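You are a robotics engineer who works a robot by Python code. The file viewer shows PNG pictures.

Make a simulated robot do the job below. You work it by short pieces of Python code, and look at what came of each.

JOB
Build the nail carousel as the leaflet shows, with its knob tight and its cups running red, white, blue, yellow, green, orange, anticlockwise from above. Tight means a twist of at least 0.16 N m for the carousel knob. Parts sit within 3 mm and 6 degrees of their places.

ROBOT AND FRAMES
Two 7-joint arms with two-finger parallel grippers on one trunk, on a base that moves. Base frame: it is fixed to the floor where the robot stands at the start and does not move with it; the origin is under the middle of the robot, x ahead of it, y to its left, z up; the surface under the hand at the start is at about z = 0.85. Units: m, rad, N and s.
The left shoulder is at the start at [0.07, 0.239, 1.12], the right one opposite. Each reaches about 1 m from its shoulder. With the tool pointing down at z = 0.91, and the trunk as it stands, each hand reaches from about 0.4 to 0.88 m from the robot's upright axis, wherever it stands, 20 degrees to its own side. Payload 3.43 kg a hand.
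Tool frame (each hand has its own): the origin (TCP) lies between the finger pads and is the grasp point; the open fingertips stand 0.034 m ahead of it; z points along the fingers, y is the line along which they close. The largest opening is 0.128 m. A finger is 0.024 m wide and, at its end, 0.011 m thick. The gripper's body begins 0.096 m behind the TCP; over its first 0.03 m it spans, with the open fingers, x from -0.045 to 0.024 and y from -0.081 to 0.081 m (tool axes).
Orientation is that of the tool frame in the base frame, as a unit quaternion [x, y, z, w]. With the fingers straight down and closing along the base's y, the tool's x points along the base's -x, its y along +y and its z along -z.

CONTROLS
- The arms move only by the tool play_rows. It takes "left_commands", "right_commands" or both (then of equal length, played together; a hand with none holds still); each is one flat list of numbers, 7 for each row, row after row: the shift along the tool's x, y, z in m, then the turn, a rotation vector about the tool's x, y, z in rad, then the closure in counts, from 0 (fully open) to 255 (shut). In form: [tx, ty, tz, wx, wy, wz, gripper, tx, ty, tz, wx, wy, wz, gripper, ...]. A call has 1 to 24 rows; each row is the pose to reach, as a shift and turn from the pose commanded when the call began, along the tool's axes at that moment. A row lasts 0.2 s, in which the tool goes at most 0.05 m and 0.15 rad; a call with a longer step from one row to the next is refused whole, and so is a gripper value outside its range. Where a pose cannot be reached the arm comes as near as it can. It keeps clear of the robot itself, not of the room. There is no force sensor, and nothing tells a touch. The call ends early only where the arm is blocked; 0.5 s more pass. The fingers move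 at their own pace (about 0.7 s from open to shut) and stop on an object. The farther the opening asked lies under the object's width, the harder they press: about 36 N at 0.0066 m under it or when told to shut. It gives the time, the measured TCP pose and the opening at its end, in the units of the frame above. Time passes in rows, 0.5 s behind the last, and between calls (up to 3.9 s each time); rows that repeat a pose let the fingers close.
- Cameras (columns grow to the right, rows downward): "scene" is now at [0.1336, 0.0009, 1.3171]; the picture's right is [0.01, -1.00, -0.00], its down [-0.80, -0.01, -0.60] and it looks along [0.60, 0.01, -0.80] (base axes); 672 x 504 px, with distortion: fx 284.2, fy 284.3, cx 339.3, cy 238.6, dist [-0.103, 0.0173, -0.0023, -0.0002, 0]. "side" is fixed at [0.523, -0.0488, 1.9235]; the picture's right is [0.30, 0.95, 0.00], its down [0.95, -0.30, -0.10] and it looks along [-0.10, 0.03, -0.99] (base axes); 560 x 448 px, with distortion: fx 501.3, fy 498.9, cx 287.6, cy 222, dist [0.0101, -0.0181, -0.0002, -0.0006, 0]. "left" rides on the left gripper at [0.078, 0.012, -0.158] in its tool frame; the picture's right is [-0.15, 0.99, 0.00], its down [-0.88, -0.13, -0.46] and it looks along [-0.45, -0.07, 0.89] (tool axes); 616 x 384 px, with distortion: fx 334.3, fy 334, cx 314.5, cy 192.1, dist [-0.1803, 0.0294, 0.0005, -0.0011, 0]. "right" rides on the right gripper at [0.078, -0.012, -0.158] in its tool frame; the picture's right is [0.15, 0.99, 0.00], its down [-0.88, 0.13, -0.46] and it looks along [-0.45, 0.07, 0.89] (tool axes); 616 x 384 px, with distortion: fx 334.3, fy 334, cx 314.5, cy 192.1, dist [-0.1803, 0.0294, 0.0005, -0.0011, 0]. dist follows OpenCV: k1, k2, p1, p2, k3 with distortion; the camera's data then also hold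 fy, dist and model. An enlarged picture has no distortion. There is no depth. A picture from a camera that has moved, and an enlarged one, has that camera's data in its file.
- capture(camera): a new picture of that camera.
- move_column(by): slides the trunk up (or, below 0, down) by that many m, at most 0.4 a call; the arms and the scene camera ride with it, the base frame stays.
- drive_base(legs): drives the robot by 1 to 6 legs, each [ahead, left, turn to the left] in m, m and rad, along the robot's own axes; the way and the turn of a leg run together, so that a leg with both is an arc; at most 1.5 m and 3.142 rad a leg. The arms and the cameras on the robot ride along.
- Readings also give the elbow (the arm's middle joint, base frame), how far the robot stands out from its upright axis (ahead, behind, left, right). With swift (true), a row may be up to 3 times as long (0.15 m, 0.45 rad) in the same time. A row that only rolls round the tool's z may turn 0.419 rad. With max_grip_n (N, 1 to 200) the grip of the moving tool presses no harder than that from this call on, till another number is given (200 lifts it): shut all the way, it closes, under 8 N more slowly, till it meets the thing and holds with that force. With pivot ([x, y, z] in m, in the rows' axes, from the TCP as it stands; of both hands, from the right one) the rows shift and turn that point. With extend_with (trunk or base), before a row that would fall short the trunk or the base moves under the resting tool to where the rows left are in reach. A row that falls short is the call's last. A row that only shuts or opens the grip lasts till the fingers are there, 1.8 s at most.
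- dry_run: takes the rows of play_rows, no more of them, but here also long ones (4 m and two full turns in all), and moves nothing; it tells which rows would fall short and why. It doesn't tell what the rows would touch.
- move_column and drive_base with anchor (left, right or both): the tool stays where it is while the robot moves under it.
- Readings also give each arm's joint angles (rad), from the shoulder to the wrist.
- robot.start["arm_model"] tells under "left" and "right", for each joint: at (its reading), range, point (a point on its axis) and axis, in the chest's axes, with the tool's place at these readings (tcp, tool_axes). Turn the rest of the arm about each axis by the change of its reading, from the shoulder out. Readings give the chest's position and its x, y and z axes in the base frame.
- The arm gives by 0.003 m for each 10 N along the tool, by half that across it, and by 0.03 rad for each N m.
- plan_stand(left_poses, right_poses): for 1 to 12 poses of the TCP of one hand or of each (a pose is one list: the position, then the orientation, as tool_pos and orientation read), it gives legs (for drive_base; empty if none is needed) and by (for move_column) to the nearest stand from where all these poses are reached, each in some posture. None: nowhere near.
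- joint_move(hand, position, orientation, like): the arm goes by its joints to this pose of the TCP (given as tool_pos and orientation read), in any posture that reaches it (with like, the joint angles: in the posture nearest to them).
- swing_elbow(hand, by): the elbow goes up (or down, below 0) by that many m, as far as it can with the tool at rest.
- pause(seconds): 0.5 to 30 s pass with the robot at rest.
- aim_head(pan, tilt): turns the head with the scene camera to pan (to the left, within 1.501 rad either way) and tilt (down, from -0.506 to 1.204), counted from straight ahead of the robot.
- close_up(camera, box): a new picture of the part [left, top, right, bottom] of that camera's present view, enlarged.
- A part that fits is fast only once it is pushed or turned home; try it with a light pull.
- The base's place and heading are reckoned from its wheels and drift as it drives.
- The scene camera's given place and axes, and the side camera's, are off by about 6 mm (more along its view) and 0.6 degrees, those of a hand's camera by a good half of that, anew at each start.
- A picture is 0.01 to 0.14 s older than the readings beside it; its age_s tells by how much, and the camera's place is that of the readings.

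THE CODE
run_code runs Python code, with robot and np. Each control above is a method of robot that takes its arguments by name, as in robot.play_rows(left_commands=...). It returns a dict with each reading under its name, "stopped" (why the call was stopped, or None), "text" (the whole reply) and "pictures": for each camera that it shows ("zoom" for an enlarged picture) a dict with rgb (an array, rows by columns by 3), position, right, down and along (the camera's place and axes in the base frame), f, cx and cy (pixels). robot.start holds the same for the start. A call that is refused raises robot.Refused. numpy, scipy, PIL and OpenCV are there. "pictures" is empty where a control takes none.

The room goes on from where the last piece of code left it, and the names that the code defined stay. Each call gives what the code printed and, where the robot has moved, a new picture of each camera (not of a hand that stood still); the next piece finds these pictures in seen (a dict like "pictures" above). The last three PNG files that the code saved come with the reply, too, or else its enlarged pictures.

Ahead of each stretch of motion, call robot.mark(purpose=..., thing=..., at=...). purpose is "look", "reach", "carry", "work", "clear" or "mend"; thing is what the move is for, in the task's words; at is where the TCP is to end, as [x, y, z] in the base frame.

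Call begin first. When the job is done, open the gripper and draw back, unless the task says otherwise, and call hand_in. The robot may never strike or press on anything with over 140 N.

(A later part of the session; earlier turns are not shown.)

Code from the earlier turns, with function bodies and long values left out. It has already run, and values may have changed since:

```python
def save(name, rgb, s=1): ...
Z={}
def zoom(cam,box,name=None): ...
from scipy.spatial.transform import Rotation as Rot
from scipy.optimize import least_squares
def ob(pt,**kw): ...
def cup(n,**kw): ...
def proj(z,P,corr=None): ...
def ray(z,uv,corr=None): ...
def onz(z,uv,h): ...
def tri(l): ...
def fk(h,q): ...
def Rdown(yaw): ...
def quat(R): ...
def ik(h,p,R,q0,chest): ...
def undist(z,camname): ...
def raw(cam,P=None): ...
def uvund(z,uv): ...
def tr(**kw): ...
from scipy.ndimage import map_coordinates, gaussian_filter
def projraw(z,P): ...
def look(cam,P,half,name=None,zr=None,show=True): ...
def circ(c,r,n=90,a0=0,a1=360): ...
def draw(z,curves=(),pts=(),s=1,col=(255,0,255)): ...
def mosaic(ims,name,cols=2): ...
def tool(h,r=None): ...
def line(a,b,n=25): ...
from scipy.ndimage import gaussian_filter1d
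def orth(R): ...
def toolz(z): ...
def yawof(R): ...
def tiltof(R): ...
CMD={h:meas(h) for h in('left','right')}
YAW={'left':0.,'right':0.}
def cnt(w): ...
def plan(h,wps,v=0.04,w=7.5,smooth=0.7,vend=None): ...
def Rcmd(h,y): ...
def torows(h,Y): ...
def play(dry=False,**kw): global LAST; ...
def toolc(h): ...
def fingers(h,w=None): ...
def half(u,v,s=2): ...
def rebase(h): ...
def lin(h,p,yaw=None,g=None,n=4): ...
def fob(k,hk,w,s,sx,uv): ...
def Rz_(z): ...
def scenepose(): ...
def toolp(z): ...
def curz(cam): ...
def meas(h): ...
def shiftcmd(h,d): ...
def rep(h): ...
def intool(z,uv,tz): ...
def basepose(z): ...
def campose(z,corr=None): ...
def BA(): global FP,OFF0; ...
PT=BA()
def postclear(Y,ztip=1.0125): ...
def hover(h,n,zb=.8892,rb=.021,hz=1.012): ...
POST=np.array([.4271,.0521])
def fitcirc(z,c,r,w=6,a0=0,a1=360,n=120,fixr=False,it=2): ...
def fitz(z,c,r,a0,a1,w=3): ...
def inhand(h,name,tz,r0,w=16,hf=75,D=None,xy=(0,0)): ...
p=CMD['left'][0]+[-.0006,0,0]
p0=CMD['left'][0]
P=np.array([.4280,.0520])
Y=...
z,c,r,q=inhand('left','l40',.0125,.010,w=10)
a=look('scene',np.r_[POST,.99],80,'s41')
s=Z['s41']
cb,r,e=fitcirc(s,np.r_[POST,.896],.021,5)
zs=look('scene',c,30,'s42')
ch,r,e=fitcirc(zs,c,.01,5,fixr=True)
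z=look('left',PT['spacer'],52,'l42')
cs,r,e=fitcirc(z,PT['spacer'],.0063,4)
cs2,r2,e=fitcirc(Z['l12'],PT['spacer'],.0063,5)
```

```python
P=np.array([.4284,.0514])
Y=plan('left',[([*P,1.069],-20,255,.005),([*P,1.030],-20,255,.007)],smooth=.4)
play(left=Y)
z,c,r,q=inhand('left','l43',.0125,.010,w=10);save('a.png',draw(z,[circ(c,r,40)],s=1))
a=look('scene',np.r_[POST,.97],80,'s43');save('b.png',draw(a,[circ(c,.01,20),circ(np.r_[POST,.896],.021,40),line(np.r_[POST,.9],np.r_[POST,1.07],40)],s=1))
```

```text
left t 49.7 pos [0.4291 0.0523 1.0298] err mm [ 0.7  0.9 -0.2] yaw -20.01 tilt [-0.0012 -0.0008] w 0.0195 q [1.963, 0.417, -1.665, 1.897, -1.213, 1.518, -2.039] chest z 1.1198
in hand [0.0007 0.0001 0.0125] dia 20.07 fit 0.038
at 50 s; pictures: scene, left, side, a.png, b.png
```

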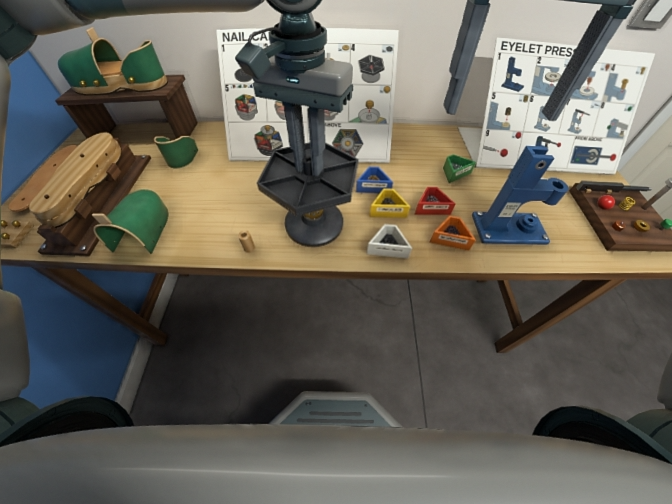

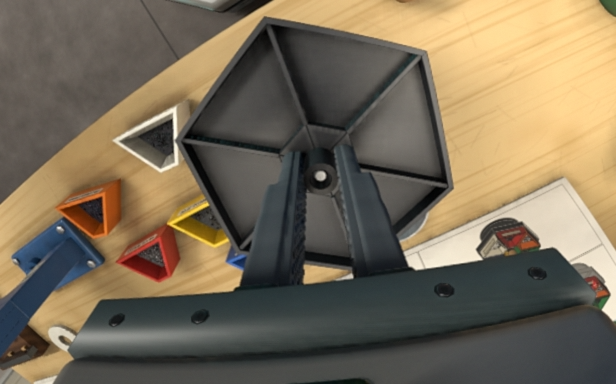

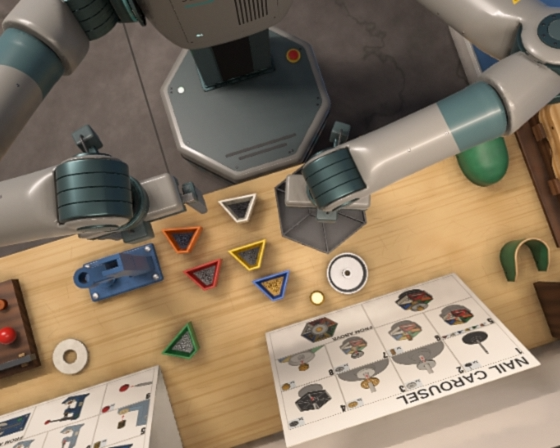

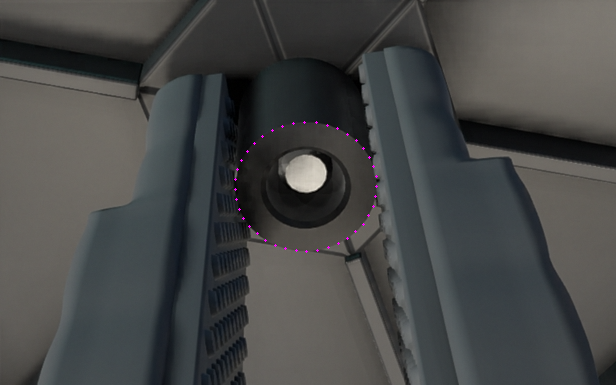

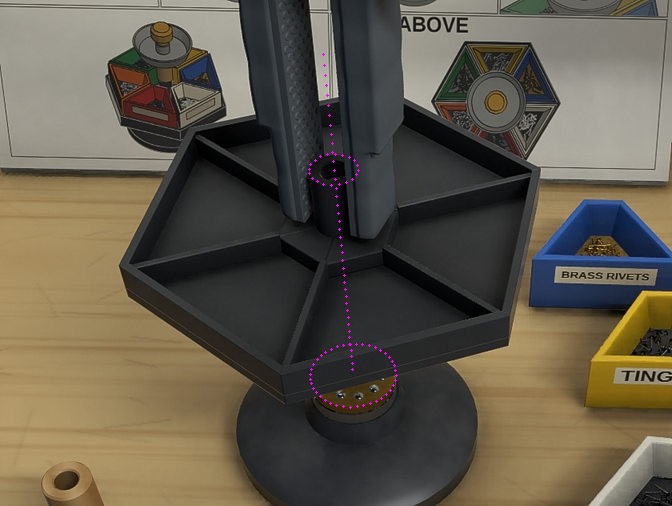

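```python
P=np.array([.4283,.0516])
Y=plan('left',[([*P,.962],-20,255,.015),([*P,.9496],-20,255,.006)],smooth=.5)
play(left=Y)
z,c,r,q=inhand('left','l44',.0125,.010,w=6);save('a.png',draw(z,[circ(c,r,40)],s=1))
a=look('scene',np.r_[POST,.93],70,'s44');save('b.png',draw(a,[circ(c,.01,20),circ(np.r_[POST,.9372],.01,20)],pts=[PT['tip']],s=2))
```

```text
left t 51.6 pos [0.4276 0.052  0.9495] err mm [-0.7  0.4 -0.1] yaw -20.14 tilt [ 0.0007 -0.0024] w 0.0195 q [1.859, 0.419, -1.74, 1.96, -1.351, 1.424, -1.99] chest z 1.121
in hand [0.0008 0.     0.0125] dia 20.04 fit 0.035
at 52 s; pictures: scene, left, side, a.png, b.png
```

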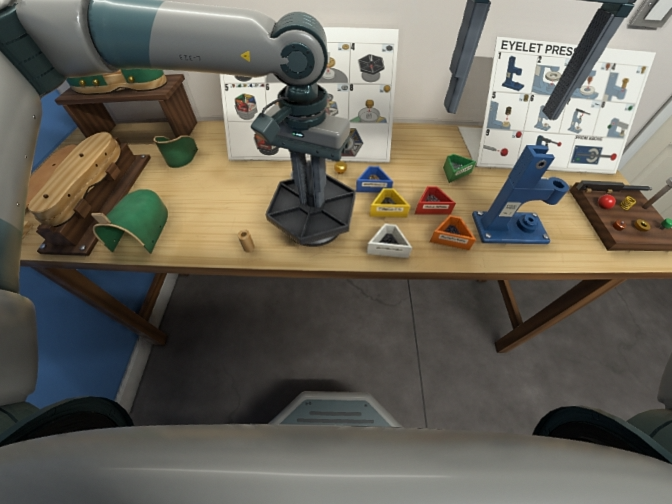

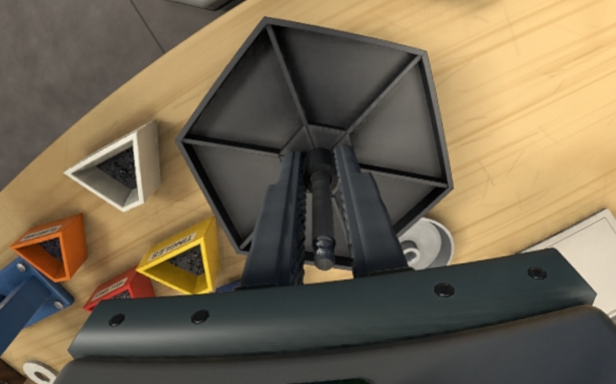

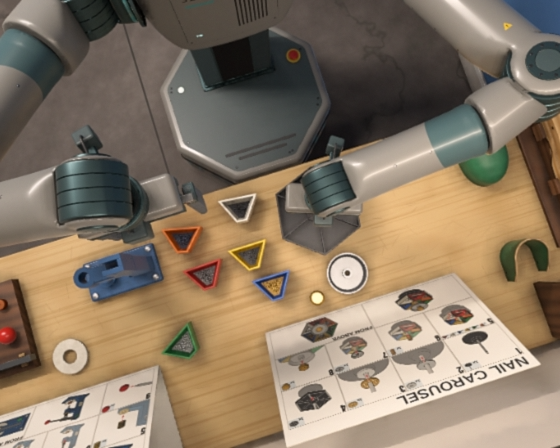

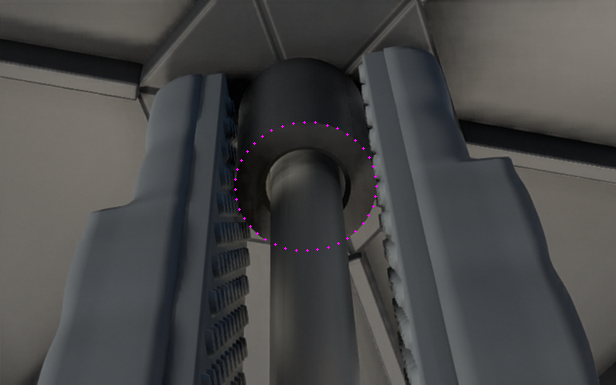

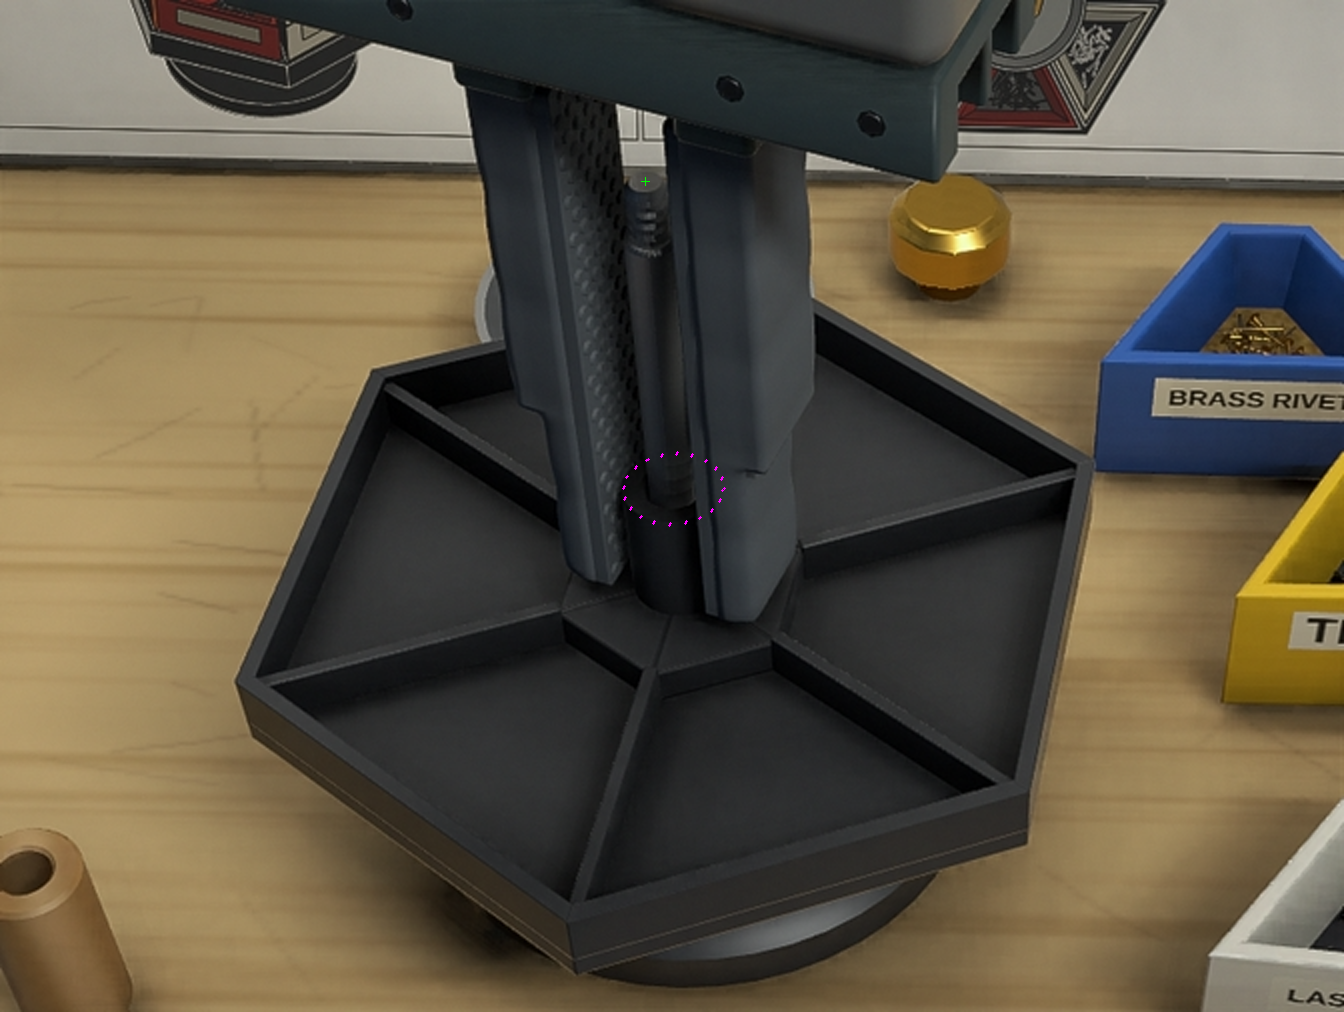

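```python
def rz(a): return Rot.from_euler('z',a,degrees=True).as_matrix()
def edgepts(z,segs,w,step=.003,trim=.12):
    if 'g' not in z: z['g']=gaussian_filter(z['rgb'].astype(float),(0.8,0.8,0))
    g=z['g'];H,W=g.shape[:2];out=[];s=np.arange(-w,w+.01,.25)
    for i,(a,b) in enumerate(segs):
        n=max(4,int(np.linalg.norm(b-a)/step));U=proj(z,a+(b-a)*np.linspace(trim,1-trim,n)[:,None]);t=U[-1]-U[0];t/=np.linalg.norm(t);nn=np.array([t[1],-t[0]])
        for u in U:
            q=u+s[:,None]*nn
            if q.min()<2 or q[:,0].max()>W-3 or q[:,1].max()>H-3: continue
            v=sum(np.stack([map_coordinates(g[...,k],[q[:,1]+j*t[1],q[:,0]+j*t[0]],order=1) for k in range(3)],1) for j in(-1.5,0,1.5))/3
            d=np.linalg.norm(np.gradient(gaussian_filter1d(v,2,axis=0),axis=0),axis=1)*(1-.3*(s/w)**2);k=d.argmax()
            if 0<k<len(s)-1 and d[k]>.35: out.append((i,q[k,0],q[k,1]))
    return np.array(out).reshape(-1,3)
def fitsegs(zs,model,x0,free,ws=(6,3,2),prior=None,use=None):
    x=np.array(x0,float);free=list(free)
    for w in ws:
        S=model(x);E=[edgepts(z,S,w) for z in zs]
        if use is not None: E=[e[np.isin(e[:,0],use)] for e in E]
        cp=[campose(z) for z in zs]
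        def f(v):
            y=x.copy();y[free]=v;S=np.array(model(y));r=[]
            for z,e,(p,R) in zip(zs,E,cp):
                q=(S-p)@R;U=z['f']*q[...,:2]/q[...,2:]+[z['cx'],z['cy']];i=e[:,0].astype(int);a=U[i,0];t=U[i,1]-a;t/=np.linalg.norm(t,axis=1)[:,None];d=e[:,1:]-a
                r.append(d[:,0]*t[:,1]-d[:,1]*t[:,0])
            if prior is not None: r.append((v-np.array(x0)[free])/np.array(prior))
            return np.concatenate(r)
        s=least_squares(f,x[free],loss='cauchy',f_scale=.7,x_scale='jac');x[free]=s.x
    return x,round(float(np.median(np.abs(s.fun))),2),len(s.fun)
def segpts(S,n=14): return [line(a,b,n) for a,b in S]
# cup: origin at the middle of the top outer front edge, +x outward ; x=[x,y,z,heading,Wf,D,t]
def cupcorn(x,ins=0,dz=0):
    k=np.tan(np.pi/6);W,D=x[4]/2,x[5];W1=W-ins*(k+1/np.cos(np.pi/6));Wb=W1-(D-2*ins)*k
    return np.array([[-ins,-W1,dz],[-ins,W1,dz],[-D+ins,Wb,dz],[-D+ins,-Wb,dz]])@rz(x[3]).T+x[:3]
def loop(C): return [(C[i],C[(i+1)%len(C)]) for i in range(len(C))]
def cupmodel(x): return loop(cupcorn(x))+loop(cupcorn(x,x[6]))
CUP={};ims=[]
for n in['white','yellow','blue','red','orange','green']:
    C=np.array([PT[n+k] for k in('FL','FR','BR','BL')]);m=C[:2].mean(0);d=m-C[2:].mean(0);d2=C[1]-C[0]
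    x0=np.r_[m[:2],.8866,(np.degrees(np.arctan2(d2[1],d2[0]))-90)%360,.082,.0515,.004]
    zs=[look('scene',C.mean(0),45,'sc'+n),look('side',C.mean(0),45,'tc'+n)]
    x,e,k=fitsegs(zs[:1],cupmodel,x0,[0,1,3,4,5,6],ws=(7,4,2));x2,e2,k=fitsegs(zs[1:],cupmodel,x0,[0,1,3,4,5,6],ws=(5,3,2));CUP[n]=x
    print(n,x,e,'\n    ',x2,e2);ims.append(draw(zs[0],segpts(cupmodel(x))))
mosaic(ims,'a',3)
```

```text
white [  0.347   -0.0974   0.8866 174.2801   0.0822   0.0517   0.0036] 0.24 
     [  0.3454  -0.0974   0.8866 174.0891   0.0822   0.0517   0.0036] 0.03
yellow [  0.4489  -0.108    0.8866 180.122    0.0821   0.0517   0.0036] 0.21 
     [  0.4474  -0.1073   0.8866 179.7436   0.0842   0.0517   0.0037] 0.16
blue [  0.5239  -0.0799   0.8866 179.5406   0.0821   0.0516   0.0036] 0.14 
     [  0.5224  -0.0806   0.8866 179.0965   0.0817   0.0518   0.0032] 0.12
red [  0.4597  -0.2085   0.8866 181.5255   0.0813   0.0517   0.0035] 0.18 
     [  0.4583  -0.2073   0.8866 181.2642   0.0844   0.0517   0.0034] 0.2
orange [  0.3731  -0.2276   0.8866 166.8683   0.0821   0.0517   0.0035] 0.16 
     [  0.3714  -0.2276   0.8866 166.6932   0.082    0.0515   0.0036] 0.1
green [  0.5844  -0.3026   0.8866 212.2639   0.0859   0.0517   0.0035] 0.21 
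     [  0.5836  -0.2995   0.8866 211.0714   0.0805   0.0491   0.0037] 0.3
at 52 s; pictures: none, as the robot has not moved
```

View /workdir/runs/start0/a.png

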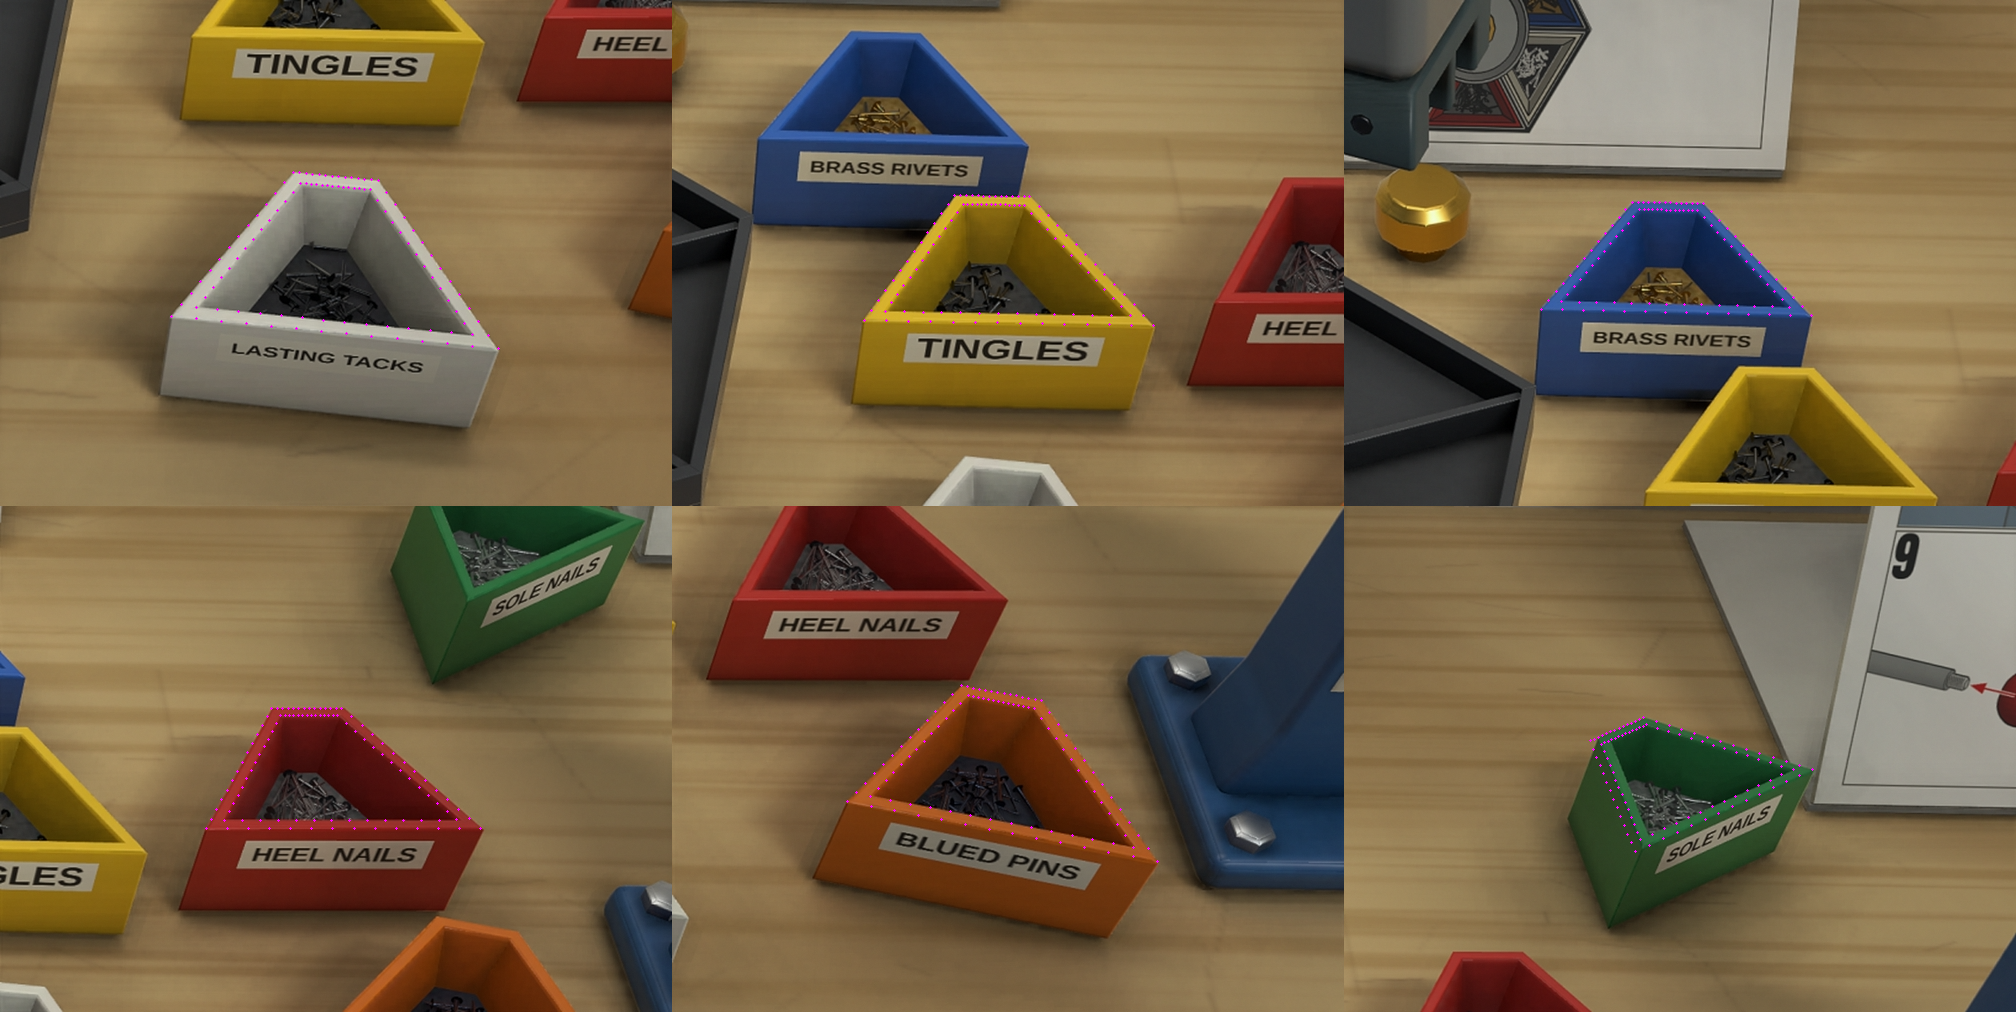

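```python
for n in CUP:
    x0=CUP[n].copy();x0[4:]=[.0821,.0517,.0036]
    if n=='green': x0[:4]=[.5840,-.3012,.8866,211.5]
    x,e,k=fitsegs([Z['sc'+n]],cupmodel,x0,[0,1,3],ws=(4,3,2));x2,e2,k=fitsegs([Z['tc'+n]],cupmodel,x-[.0014,0,0,0,0,0,0],[0,1,3],ws=(3,2,2));CUP[n]=x;print(n,x[:4],e,x2[:4],e2)
for n in('white','yellow','red'):
    x=CUP[n];m=lambda v:[loop(cupcorn(x,0,-v[0]))[0]];print(n,'H',fitsegs([Z['sc'+n]],m,[.038],[0],ws=(6,3)))
x=CUP['blue'];m=lambda v:loop(cupcorn(x,.0036,-v[0]))[2:3];print('fill',fitsegs([Z['scblue']],m,[.022],[0],ws=(12,4)))
# tray: x=[x,y,z(rim top),normal angle,A outer apothem,a inner apothem,divider half,plateau apothem,divider drop,rx,ry]
def traypts(x,P):
    Rt=Rot.from_rotvec([x[9],x[10],0]).as_matrix();return (np.asarray(P)@Rt.T)+x[:3]
def hexc(a,ang,dz=0): return np.array([rz(ang+30+60*i)@[a/np.cos(np.pi/6),0,dz] for i in range(6)])
def pocket(x,ang,dz=None):
    k=np.tan(np.pi/6);o=x[6]/np.cos(np.pi/6);dz=-x[8] if dz is None else dz
    return traypts(x,np.array([[x[5],-(x[5]*k-o),dz],[x[5],x[5]*k-o,dz],[x[7],x[7]*k-o,dz],[x[7],-(x[7]*k-o),dz]])@rz(ang).T)
def traymodel(x):
    S=loop(traypts(x,hexc(x[4],x[3])))+loop(traypts(x,hexc(x[5],x[3])))
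    for i in range(6): S+=loop(pocket(x,x[3]+60*i))[1:]
    return S
x0=np.array([.5279,.2518,.8656,13.7,.080,.0762,.0013,.0215,.003,0,0])
x,e,k=fitsegs([Z['l21'],Z['l39'],Z['s4']],traymodel,x0,[0,1,2,3,4,5,6,7,8],ws=(4,3,2));print(x,e,k);TRAY0=x
save('a.png',draw(Z['l39'],segpts(traymodel(x)),s=2));save('b.png',draw(Z['l21'],segpts(traymodel(x)),s=2));save('c.png',draw(Z['s4'],segpts(traymodel(x))+[c for i in range(6) for c in segpts(loop(pocket(x,x[3]+60*i,-.013)),8)],s=2))
```

```text
white [  0.3469  -0.0974   0.8866 174.3617] 0.25 [  0.3454  -0.0974   0.8866 174.0596] 0.02
yellow [  0.449   -0.1081   0.8866 180.1548] 0.25 [  0.4473  -0.1084   0.8866 179.8442] 0.19
blue [  0.5238  -0.0799   0.8866 179.557 ] 0.24 [  0.5224  -0.0805   0.8866 179.3689] 0.35
red [  0.4597  -0.2089   0.8866 181.6507] 0.24 [  0.4582  -0.2094   0.8866 181.6032] 0.29
orange [  0.3732  -0.2276   0.8866 166.9869] 0.25 [  0.3712  -0.2278   0.8866 166.8442] 0.23
green [  0.5833  -0.3009   0.8866 212.3617] 0.25 [  0.5816  -0.3017   0.8866 211.7842] 0.25
white H (array([0.0359]), 0.4, 27)
yellow H (array([0.0357]), 0.49, 27)
red H (array([0.0362]), 0.2, 27)
fill (array([0.0236]), 0.28, 6)
[ 0.5282  0.2521  0.866  13.886   0.0803  0.0767  0.0011  0.0233  0.0039  0.      0.    ] 0.5 1804
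at 52 s; pictures: a.png, b.png, c.png
```

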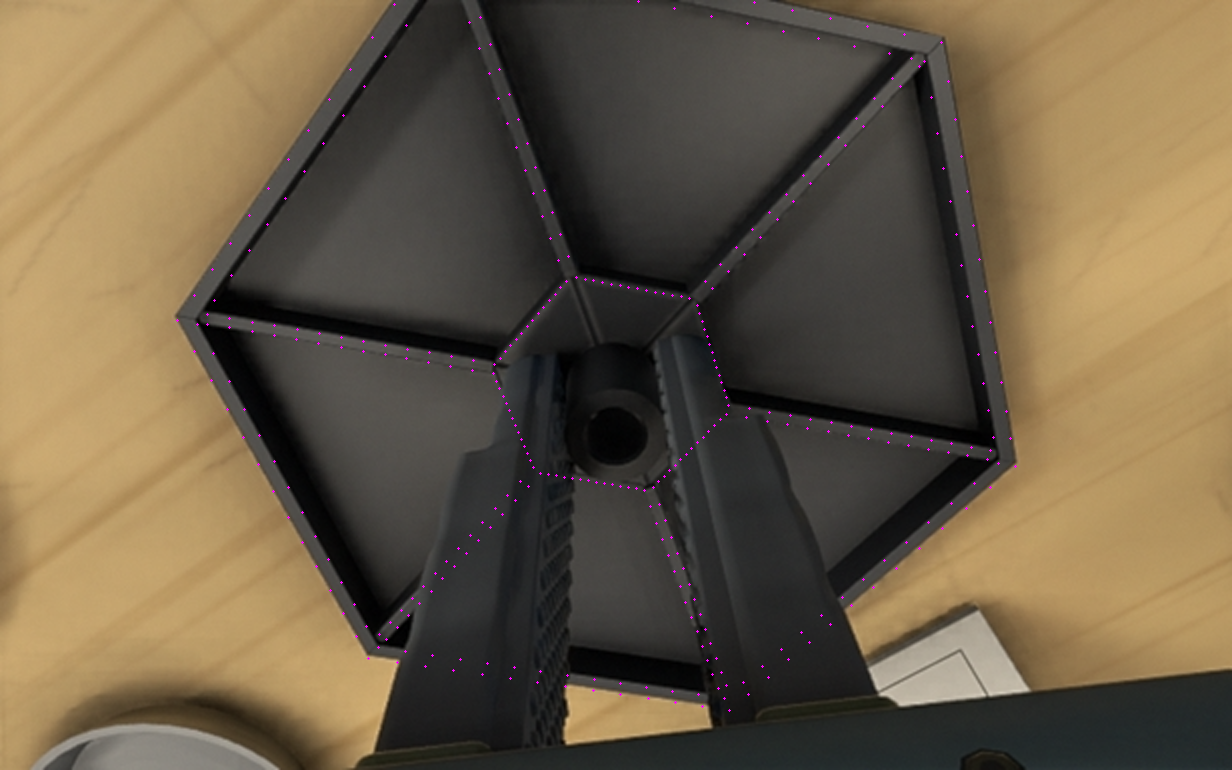

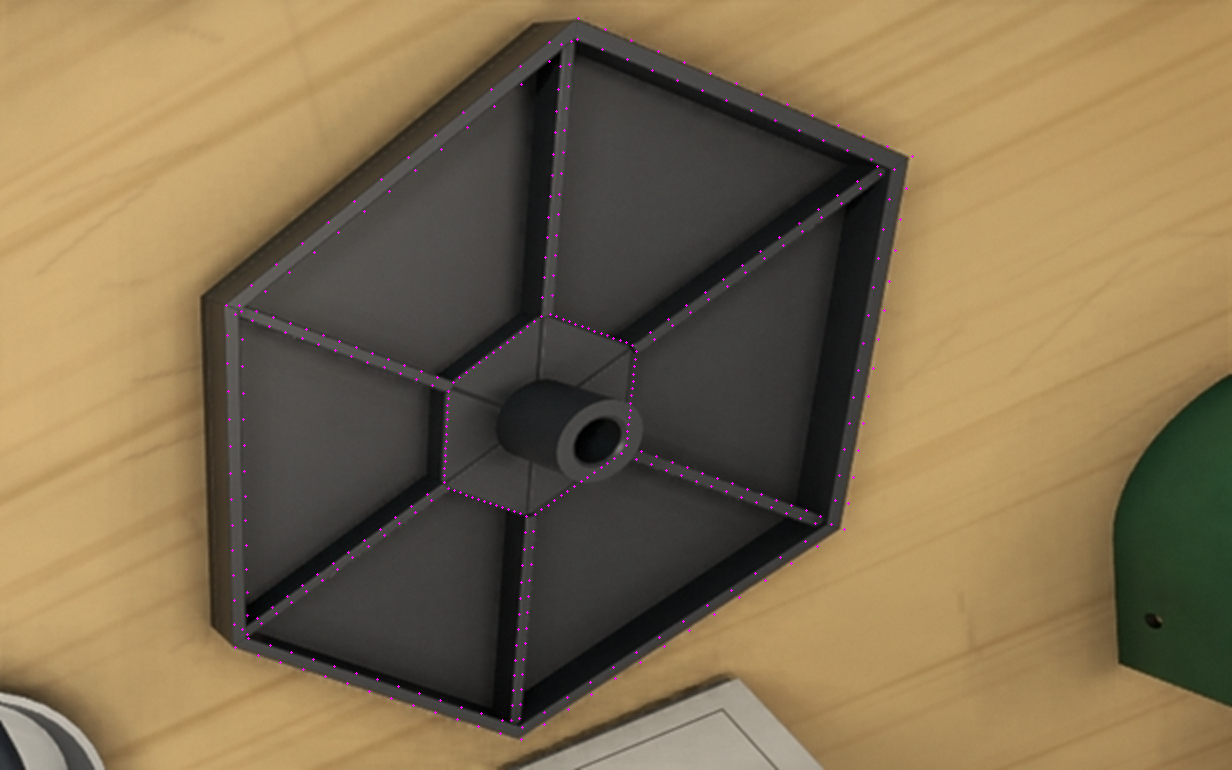

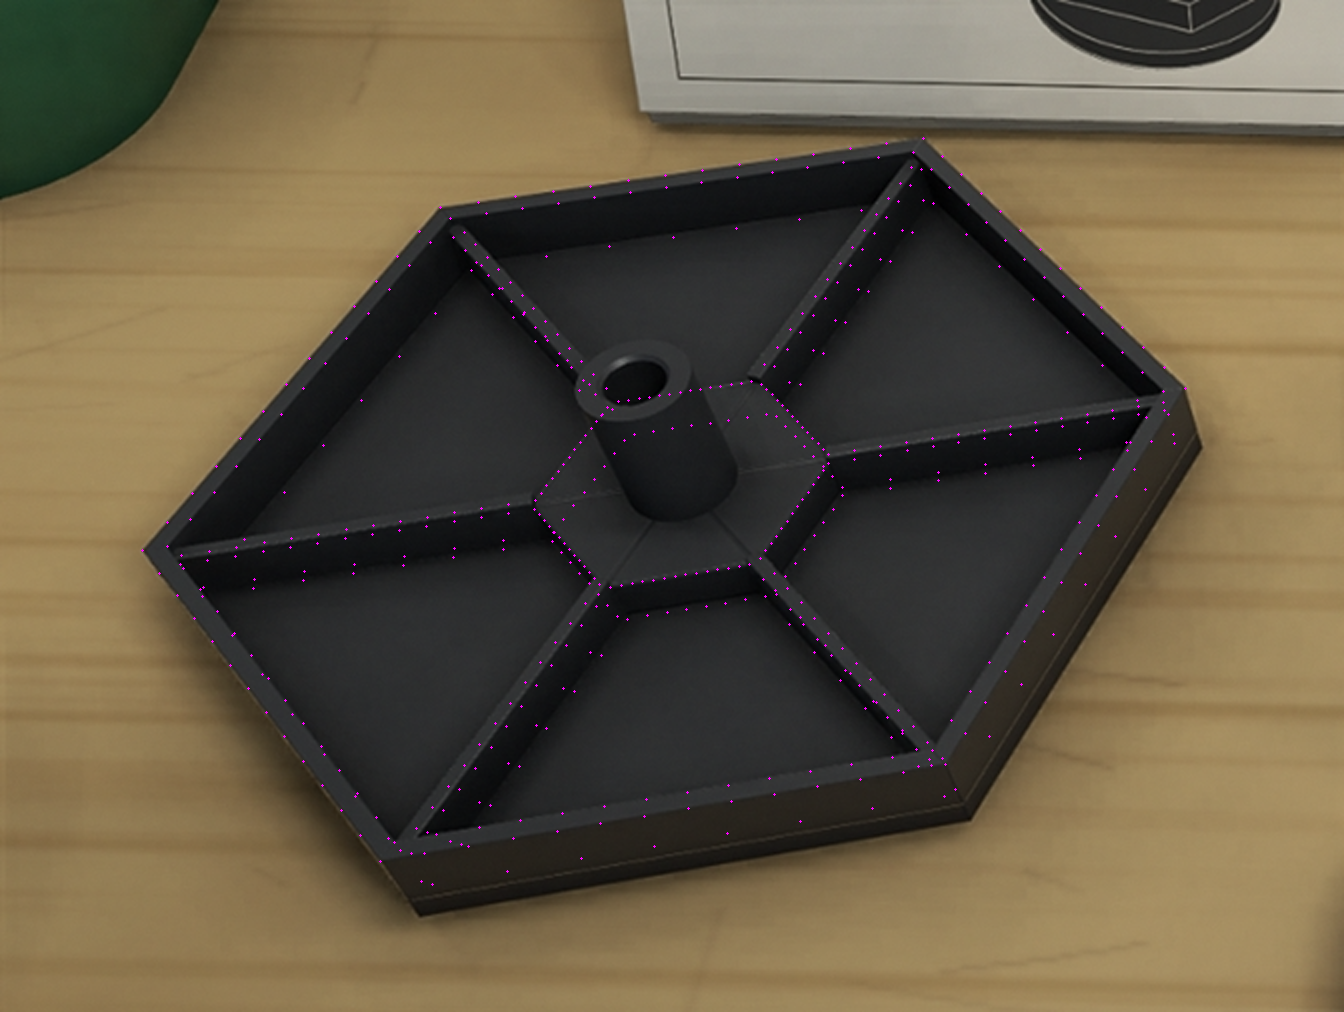

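```python
robot.mark(purpose="clear",thing="tray",at=[.37,.33,1.03])
g=cnt(.04);p0=CMD['left'][0]
play(left=np.array([np.r_[p0,-20,g]]))
YL=plan('left',[(p0+[0,0,.035],-20,g,.025),([.385,.07,1.02],-20,g,.03),([.37,.33,1.03],-20,g)],smooth=.55);print(postclear(YL))
def grasp_of(x,depth=.016):
    return x[:3]+rz(x[3])@[-.0018,0,0]+[0,0,.034-depth],x[3]-270
ZC=.8855
for n in CUP: print(n,grasp_of(CUP[n]))
gp,gy=grasp_of(CUP['blue']);G0=cnt(.016)
YR=plan('right',[([.50,-.10,1.02],-82,G0),(np.r_[gp[:2],.965],gy,G0,.03),(np.r_[gp[:2],.935],gy,G0,.018)],smooth=.6)
print(len(YL),len(YR));play(dry=True,left=YL,right=YR)
assert postclear(YL)>.008
robot.mark(purpose="reach",thing="blue cup",at=[*gp])
play(left=YL,right=YR)
```

```text
left t 52.4 pos [0.4272 0.0527 0.9489] err mm [-1.1  1.1 -0.7] yaw -20.02 tilt [ 0.001 -0.003] w 0.0405 q [1.857, 0.421, -1.742, 1.962, -1.353, 1.424, -1.99] chest z 1.121
0.0144
white (array([ 0.3487, -0.0976,  0.9046]), np.float64(-95.63827271789154))
yellow (array([ 0.4508, -0.1081,  0.9046]), np.float64(-89.84519048211504))
blue (array([ 0.5256, -0.0799,  0.9046]), np.float64(-90.4429915518215))
red (array([ 0.4615, -0.2089,  0.9046]), np.float64(-88.34925762626938))
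orange (array([ 0.3749, -0.228 ,  0.9046]), np.float64(-103.01313497931756))
green (array([ 0.5848, -0.3   ,  0.9046]), np.float64(-57.638311785213375))
12 17
dry 17 every row is in reach
left t 56.9 pos [0.3712 0.3289 1.0305] err mm [ 1.2 -1.1  0.5] yaw -20.0 tilt [-0.0009 -0.0043] w 0.0405 q [2.009, 1.098, -1.665, 2.164, -1.241, 1.7, -2.414] chest z 1.1195
right t 56.9 pos [ 0.5262 -0.0804  0.937 ] err mm [ 0.6 -0.4  2. ] yaw -90.34 tilt [-0.0039  0.001 ] w 0.016 q [1.848, 0.407, -1.834, 1.656, -1.328, 1.401, -0.368] chest z 1.1195
at 57 s; pictures: scene, right, left, side
```

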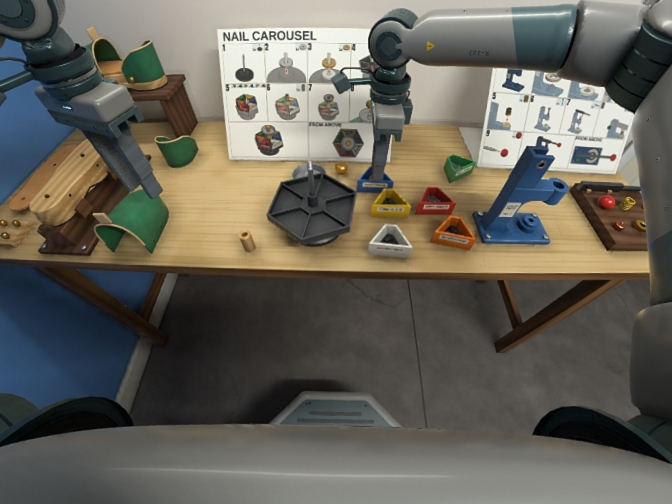

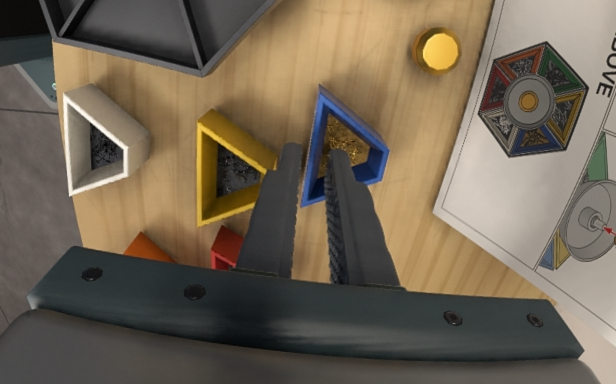

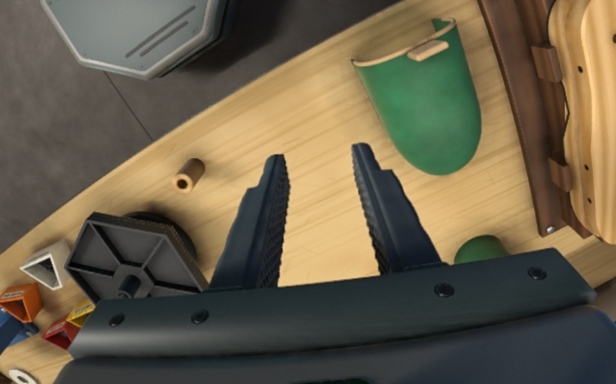

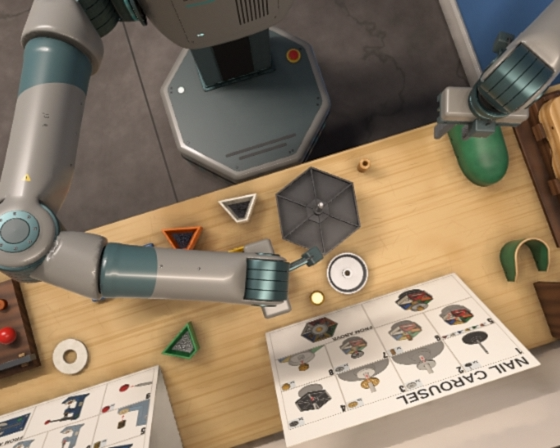

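```python
ims=[]
for n in('blue','yellow','white'):
    z=look('right',cupcorn(CUP[n]).mean(0),105,'rc'+n);x,e,k=fitsegs([z],cupmodel,CUP[n],[0,1,2,3],ws=(14,8,4,2));print(n,x[:4],CUP[n][:4],e,k)
    if n=='blue': save('a.png',draw(z,segpts(cupmodel(x))+fingers('right'),s=2))
    CUP[n+'_r']=x
p,R=meas('right');a=look('scene',p+[0,0,-.035],40,'s50');save('b.png',draw(a,fingers('right')+segpts(cupmodel(CUP['blue'])),s=2))
TRAY=TRAY0.copy();TRAY[:4]=[*POST,.9145,20.9]
def traymeas(name,free=(0,1,3),ws=(6,3,2),cam='scene',hf=62):
    z=look(cam,TRAY[:3],hf,name);x,e,k=fitsegs([z],traymodel,TRAY,free,ws=ws);print('tray',cam,x[:4],x[9:],e,k);return z,x
z,x=traymeas('s51');z,x=traymeas('s51',(0,1,2,3,9,10));save('c.png',draw(z,segpts(traymodel(x)),s=2));traymeas('t51',cam='side');
```

```text
blue [  0.5231  -0.0792   0.8883 179.1263] [  0.5238  -0.0799   0.8866 179.557 ] 0.25 119
yellow [  0.4481  -0.108    0.8874 179.8361] [  0.449   -0.1081   0.8866 180.1548] 0.26 122
white [  0.346   -0.0969   0.8878 174.1609] [  0.3469  -0.0974   0.8866 174.3617] 0.25 135
tray scene [ 0.4266  0.0522  0.9145 21.0227] [0. 0.] 0.46 631
tray scene [ 0.4262  0.0522  0.9149 21.0258] [-0.0007  0.0007] 0.48 631
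tray side [ 0.4263  0.052   0.9145 20.9246] [0. 0.] 0.24 631
at 57 s; pictures: a.png, b.png, c.png
```

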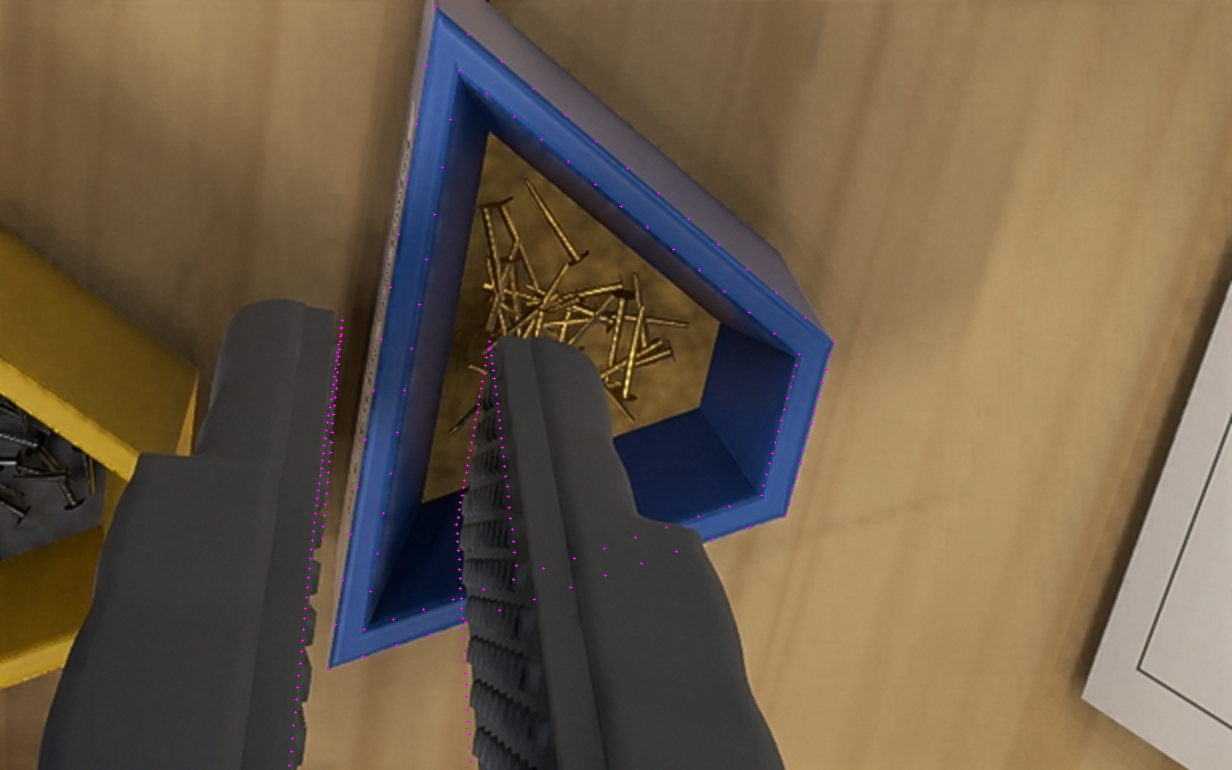

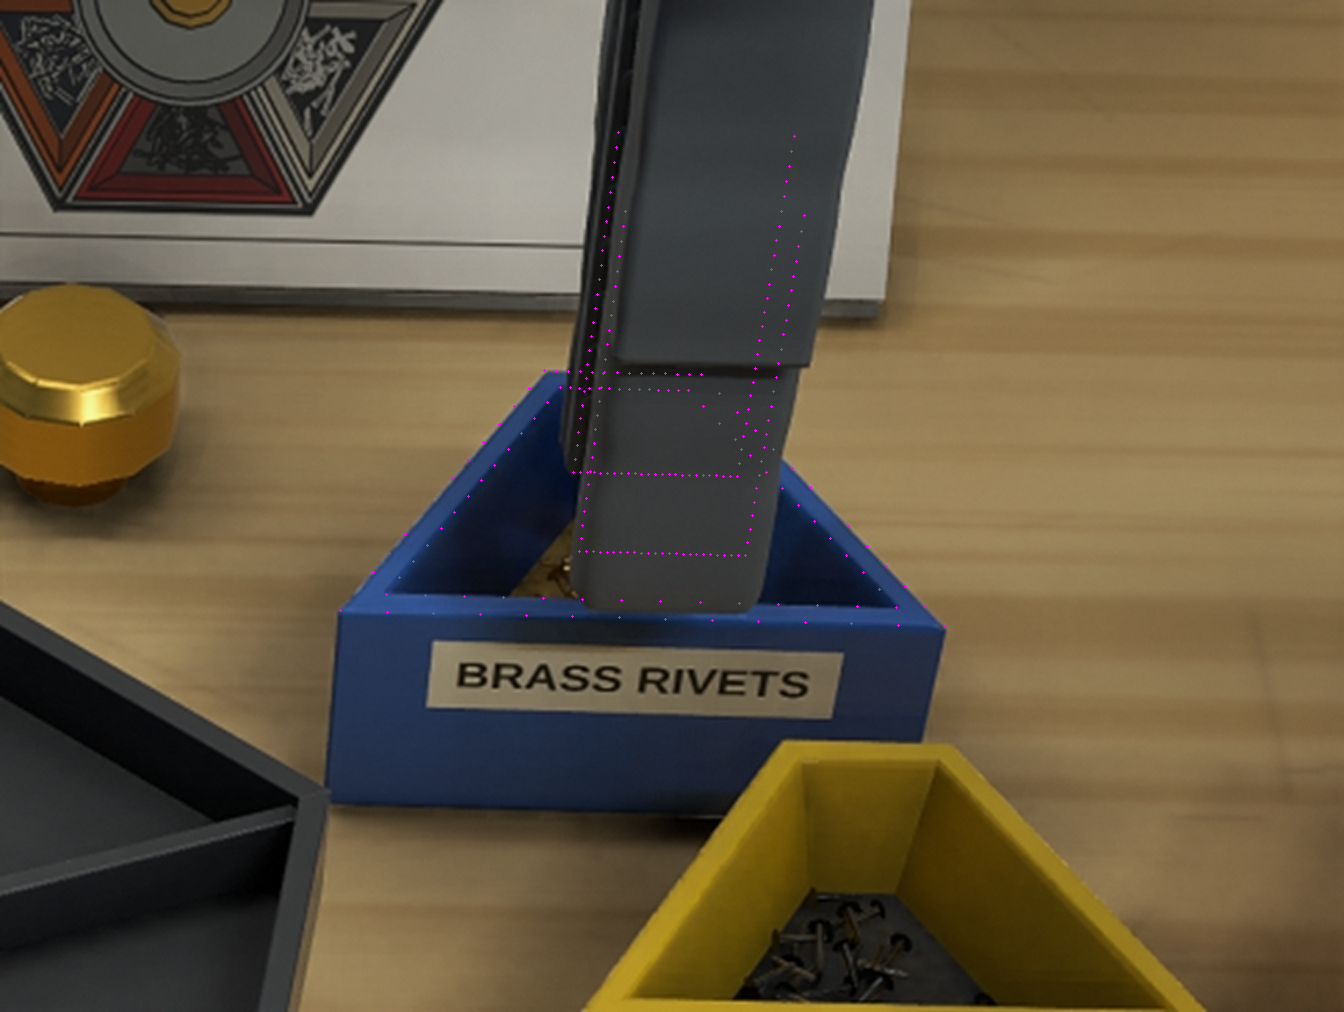

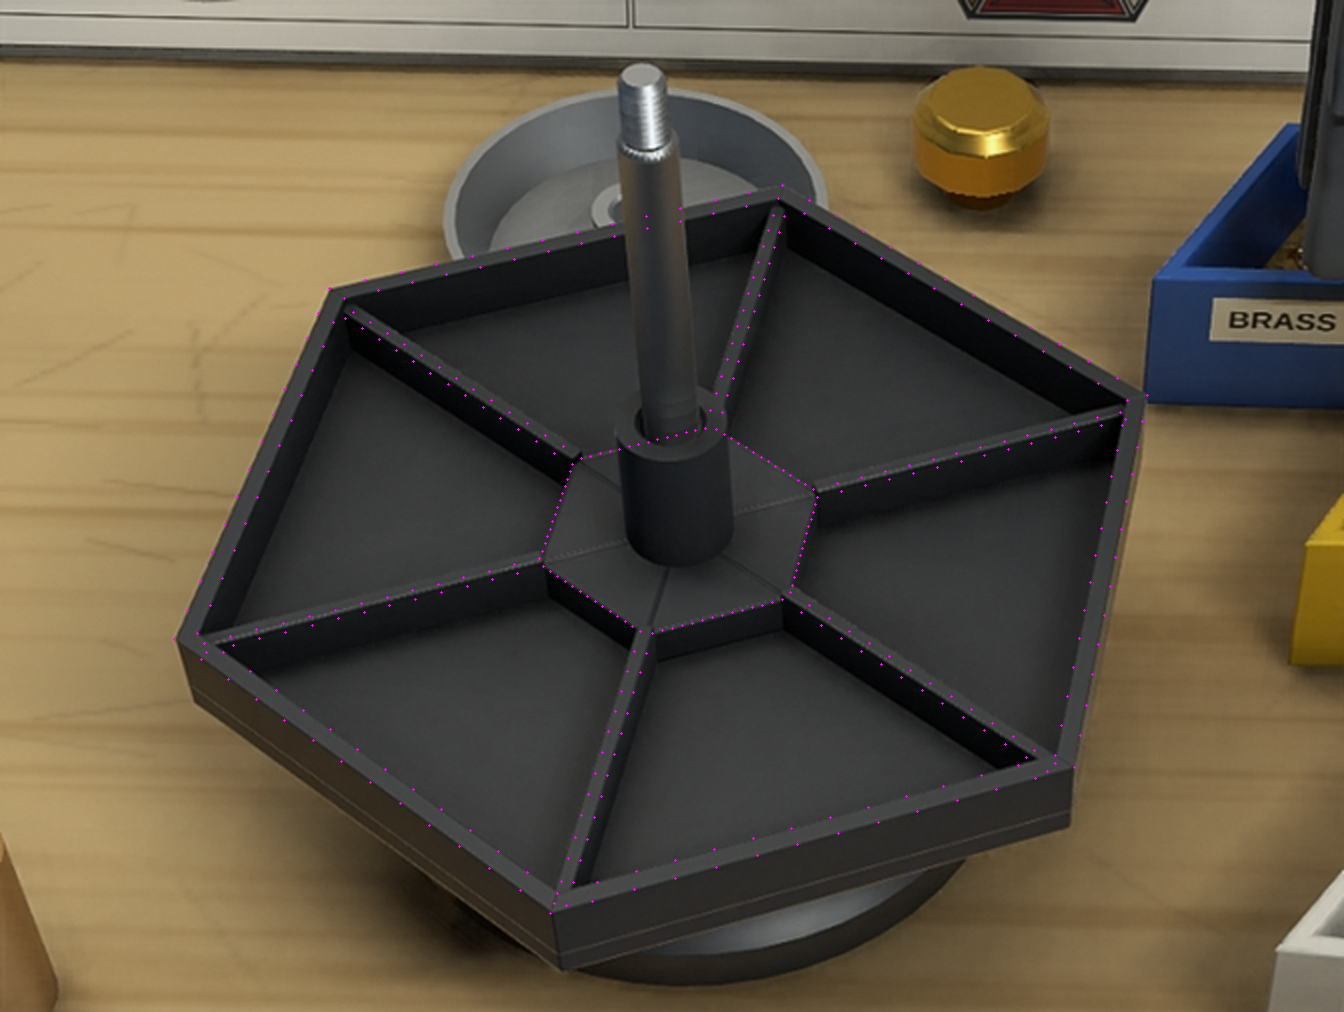

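```python
CUP={k:v for k,v in CUP.items() if '_' not in k}
def pocket(x,ang,dz=None):
    k=np.tan(np.pi/6);o=x[6]/np.cos(np.pi/6);dz=-x[8] if dz is None else dz
    return traypts(x,np.array([[x[5],-(x[5]*k-o),dz],[x[5],x[5]*k-o,dz],[x[7],x[7]*k-o,dz],[x[7],-(x[7]*k-o),dz]])@rz(ang).T)
def traymodel(x):
    S=loop(traypts(x,hexc(x[4],x[3])))+loop(traypts(x,hexc(x[5],x[3])))
    for i in range(6):
        a=loop(pocket(x,x[3]+60*i));b=loop(pocket(x,x[3]+60*i,-x[11]));S+=[a[1],b[2],a[3]]
    return S
x0=np.r_[.4266,.0522,.9145,21.02,.0803,.0765,.0012,.0233,.002,0,0,.004]
for zs,xx in(([Z['s51']],x0),([Z['l21']],np.r_[.5282,.2521,.866,13.9,x0[4:]]),([Z['l39']],np.r_[.5282,.2521,.866,13.9,x0[4:]]),([Z['s4']],np.r_[.529,.2521,.866,13.9,x0[4:]])):
    x,e,k=fitsegs(zs,traymodel,xx,[0,1,3,4,5,6,7,8,11],ws=(3,2,1.5));print(x,e)
    if zs[0] is Z['s51']: save('c.png',draw(zs[0],segpts(traymodel(x)),s=2))
z=Z['rcblue'];x,e,k=fitsegs([z],cupmodel,CUP['blue'],[0,1,2,3],ws=(14,8,4,2));p,R=toolp(z);gp,gy=grasp_of(x)
t=CMD['right'][0]+gp-p;y=YAW['right']+gy-yawof(R);print(t,y)
Y=plan('right',[(t+[0,0,.018],y,G0,.012),(t,y,G0,.012)],smooth=.4)
play(right=np.vstack([Y,np.r_[t,y,255],np.r_[t,y,255]]))
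def cupin(n,x0,name,ws=(10,5,3,2)):
    z=look('right',cupcorn(x0).mean(0),125,name);x,e,k=fitsegs([z],cupmodel,x0,[0,1,2,3],ws=ws);p,R=toolp(z)
    q=R.T@(x[:3]-p);da=(x[3]-yawof(R)-270+180)%360-180;print(n,x[:4],'tool',q,'dyaw',round(da,2),e,k);return z,x,q,da
z,x,q,da=cupin('blue',x,'r52');save('a.png',draw(z,segpts(cupmodel(x)),s=2))
```

```text
[ 0.4265  0.0522  0.9145 21.0625  0.0802  0.0768  0.0014  0.0233  0.0021  0.      0.      0.0038] 0.05
[ 0.5277  0.2514  0.866  13.805   0.0802  0.0767  0.0013  0.0228  0.0022  0.      0.      0.0045] 0.22
[ 0.5274  0.2527  0.866  13.8101  0.0806  0.0769  0.0013  0.0231  0.0023  0.      0.      0.0035] 0.17
[ 0.5284  0.2522  0.866  13.9556  0.0802  0.0767  0.0015  0.0233  0.0022  0.      0.      0.004 ] 0.05
[ 0.5243 -0.0787  0.9043] -90.97310881434214
right t 58.8 pos [ 0.5239 -0.0796  0.9065] err mm [-0.3 -0.9  2.2] yaw -90.87 tilt [ 0.0073 -0.0029] w 0.0075 q [1.81, 0.405, -1.857, 1.679, -1.381, 1.361, -0.33] chest z 1.1195
blue [  0.5237  -0.0814   0.8874 178.9891] tool [-0.0017 -0.0004  0.0191] dyaw -0.14 0.28 109
at 59 s; pictures: scene, right, side, c.png, a.png
```

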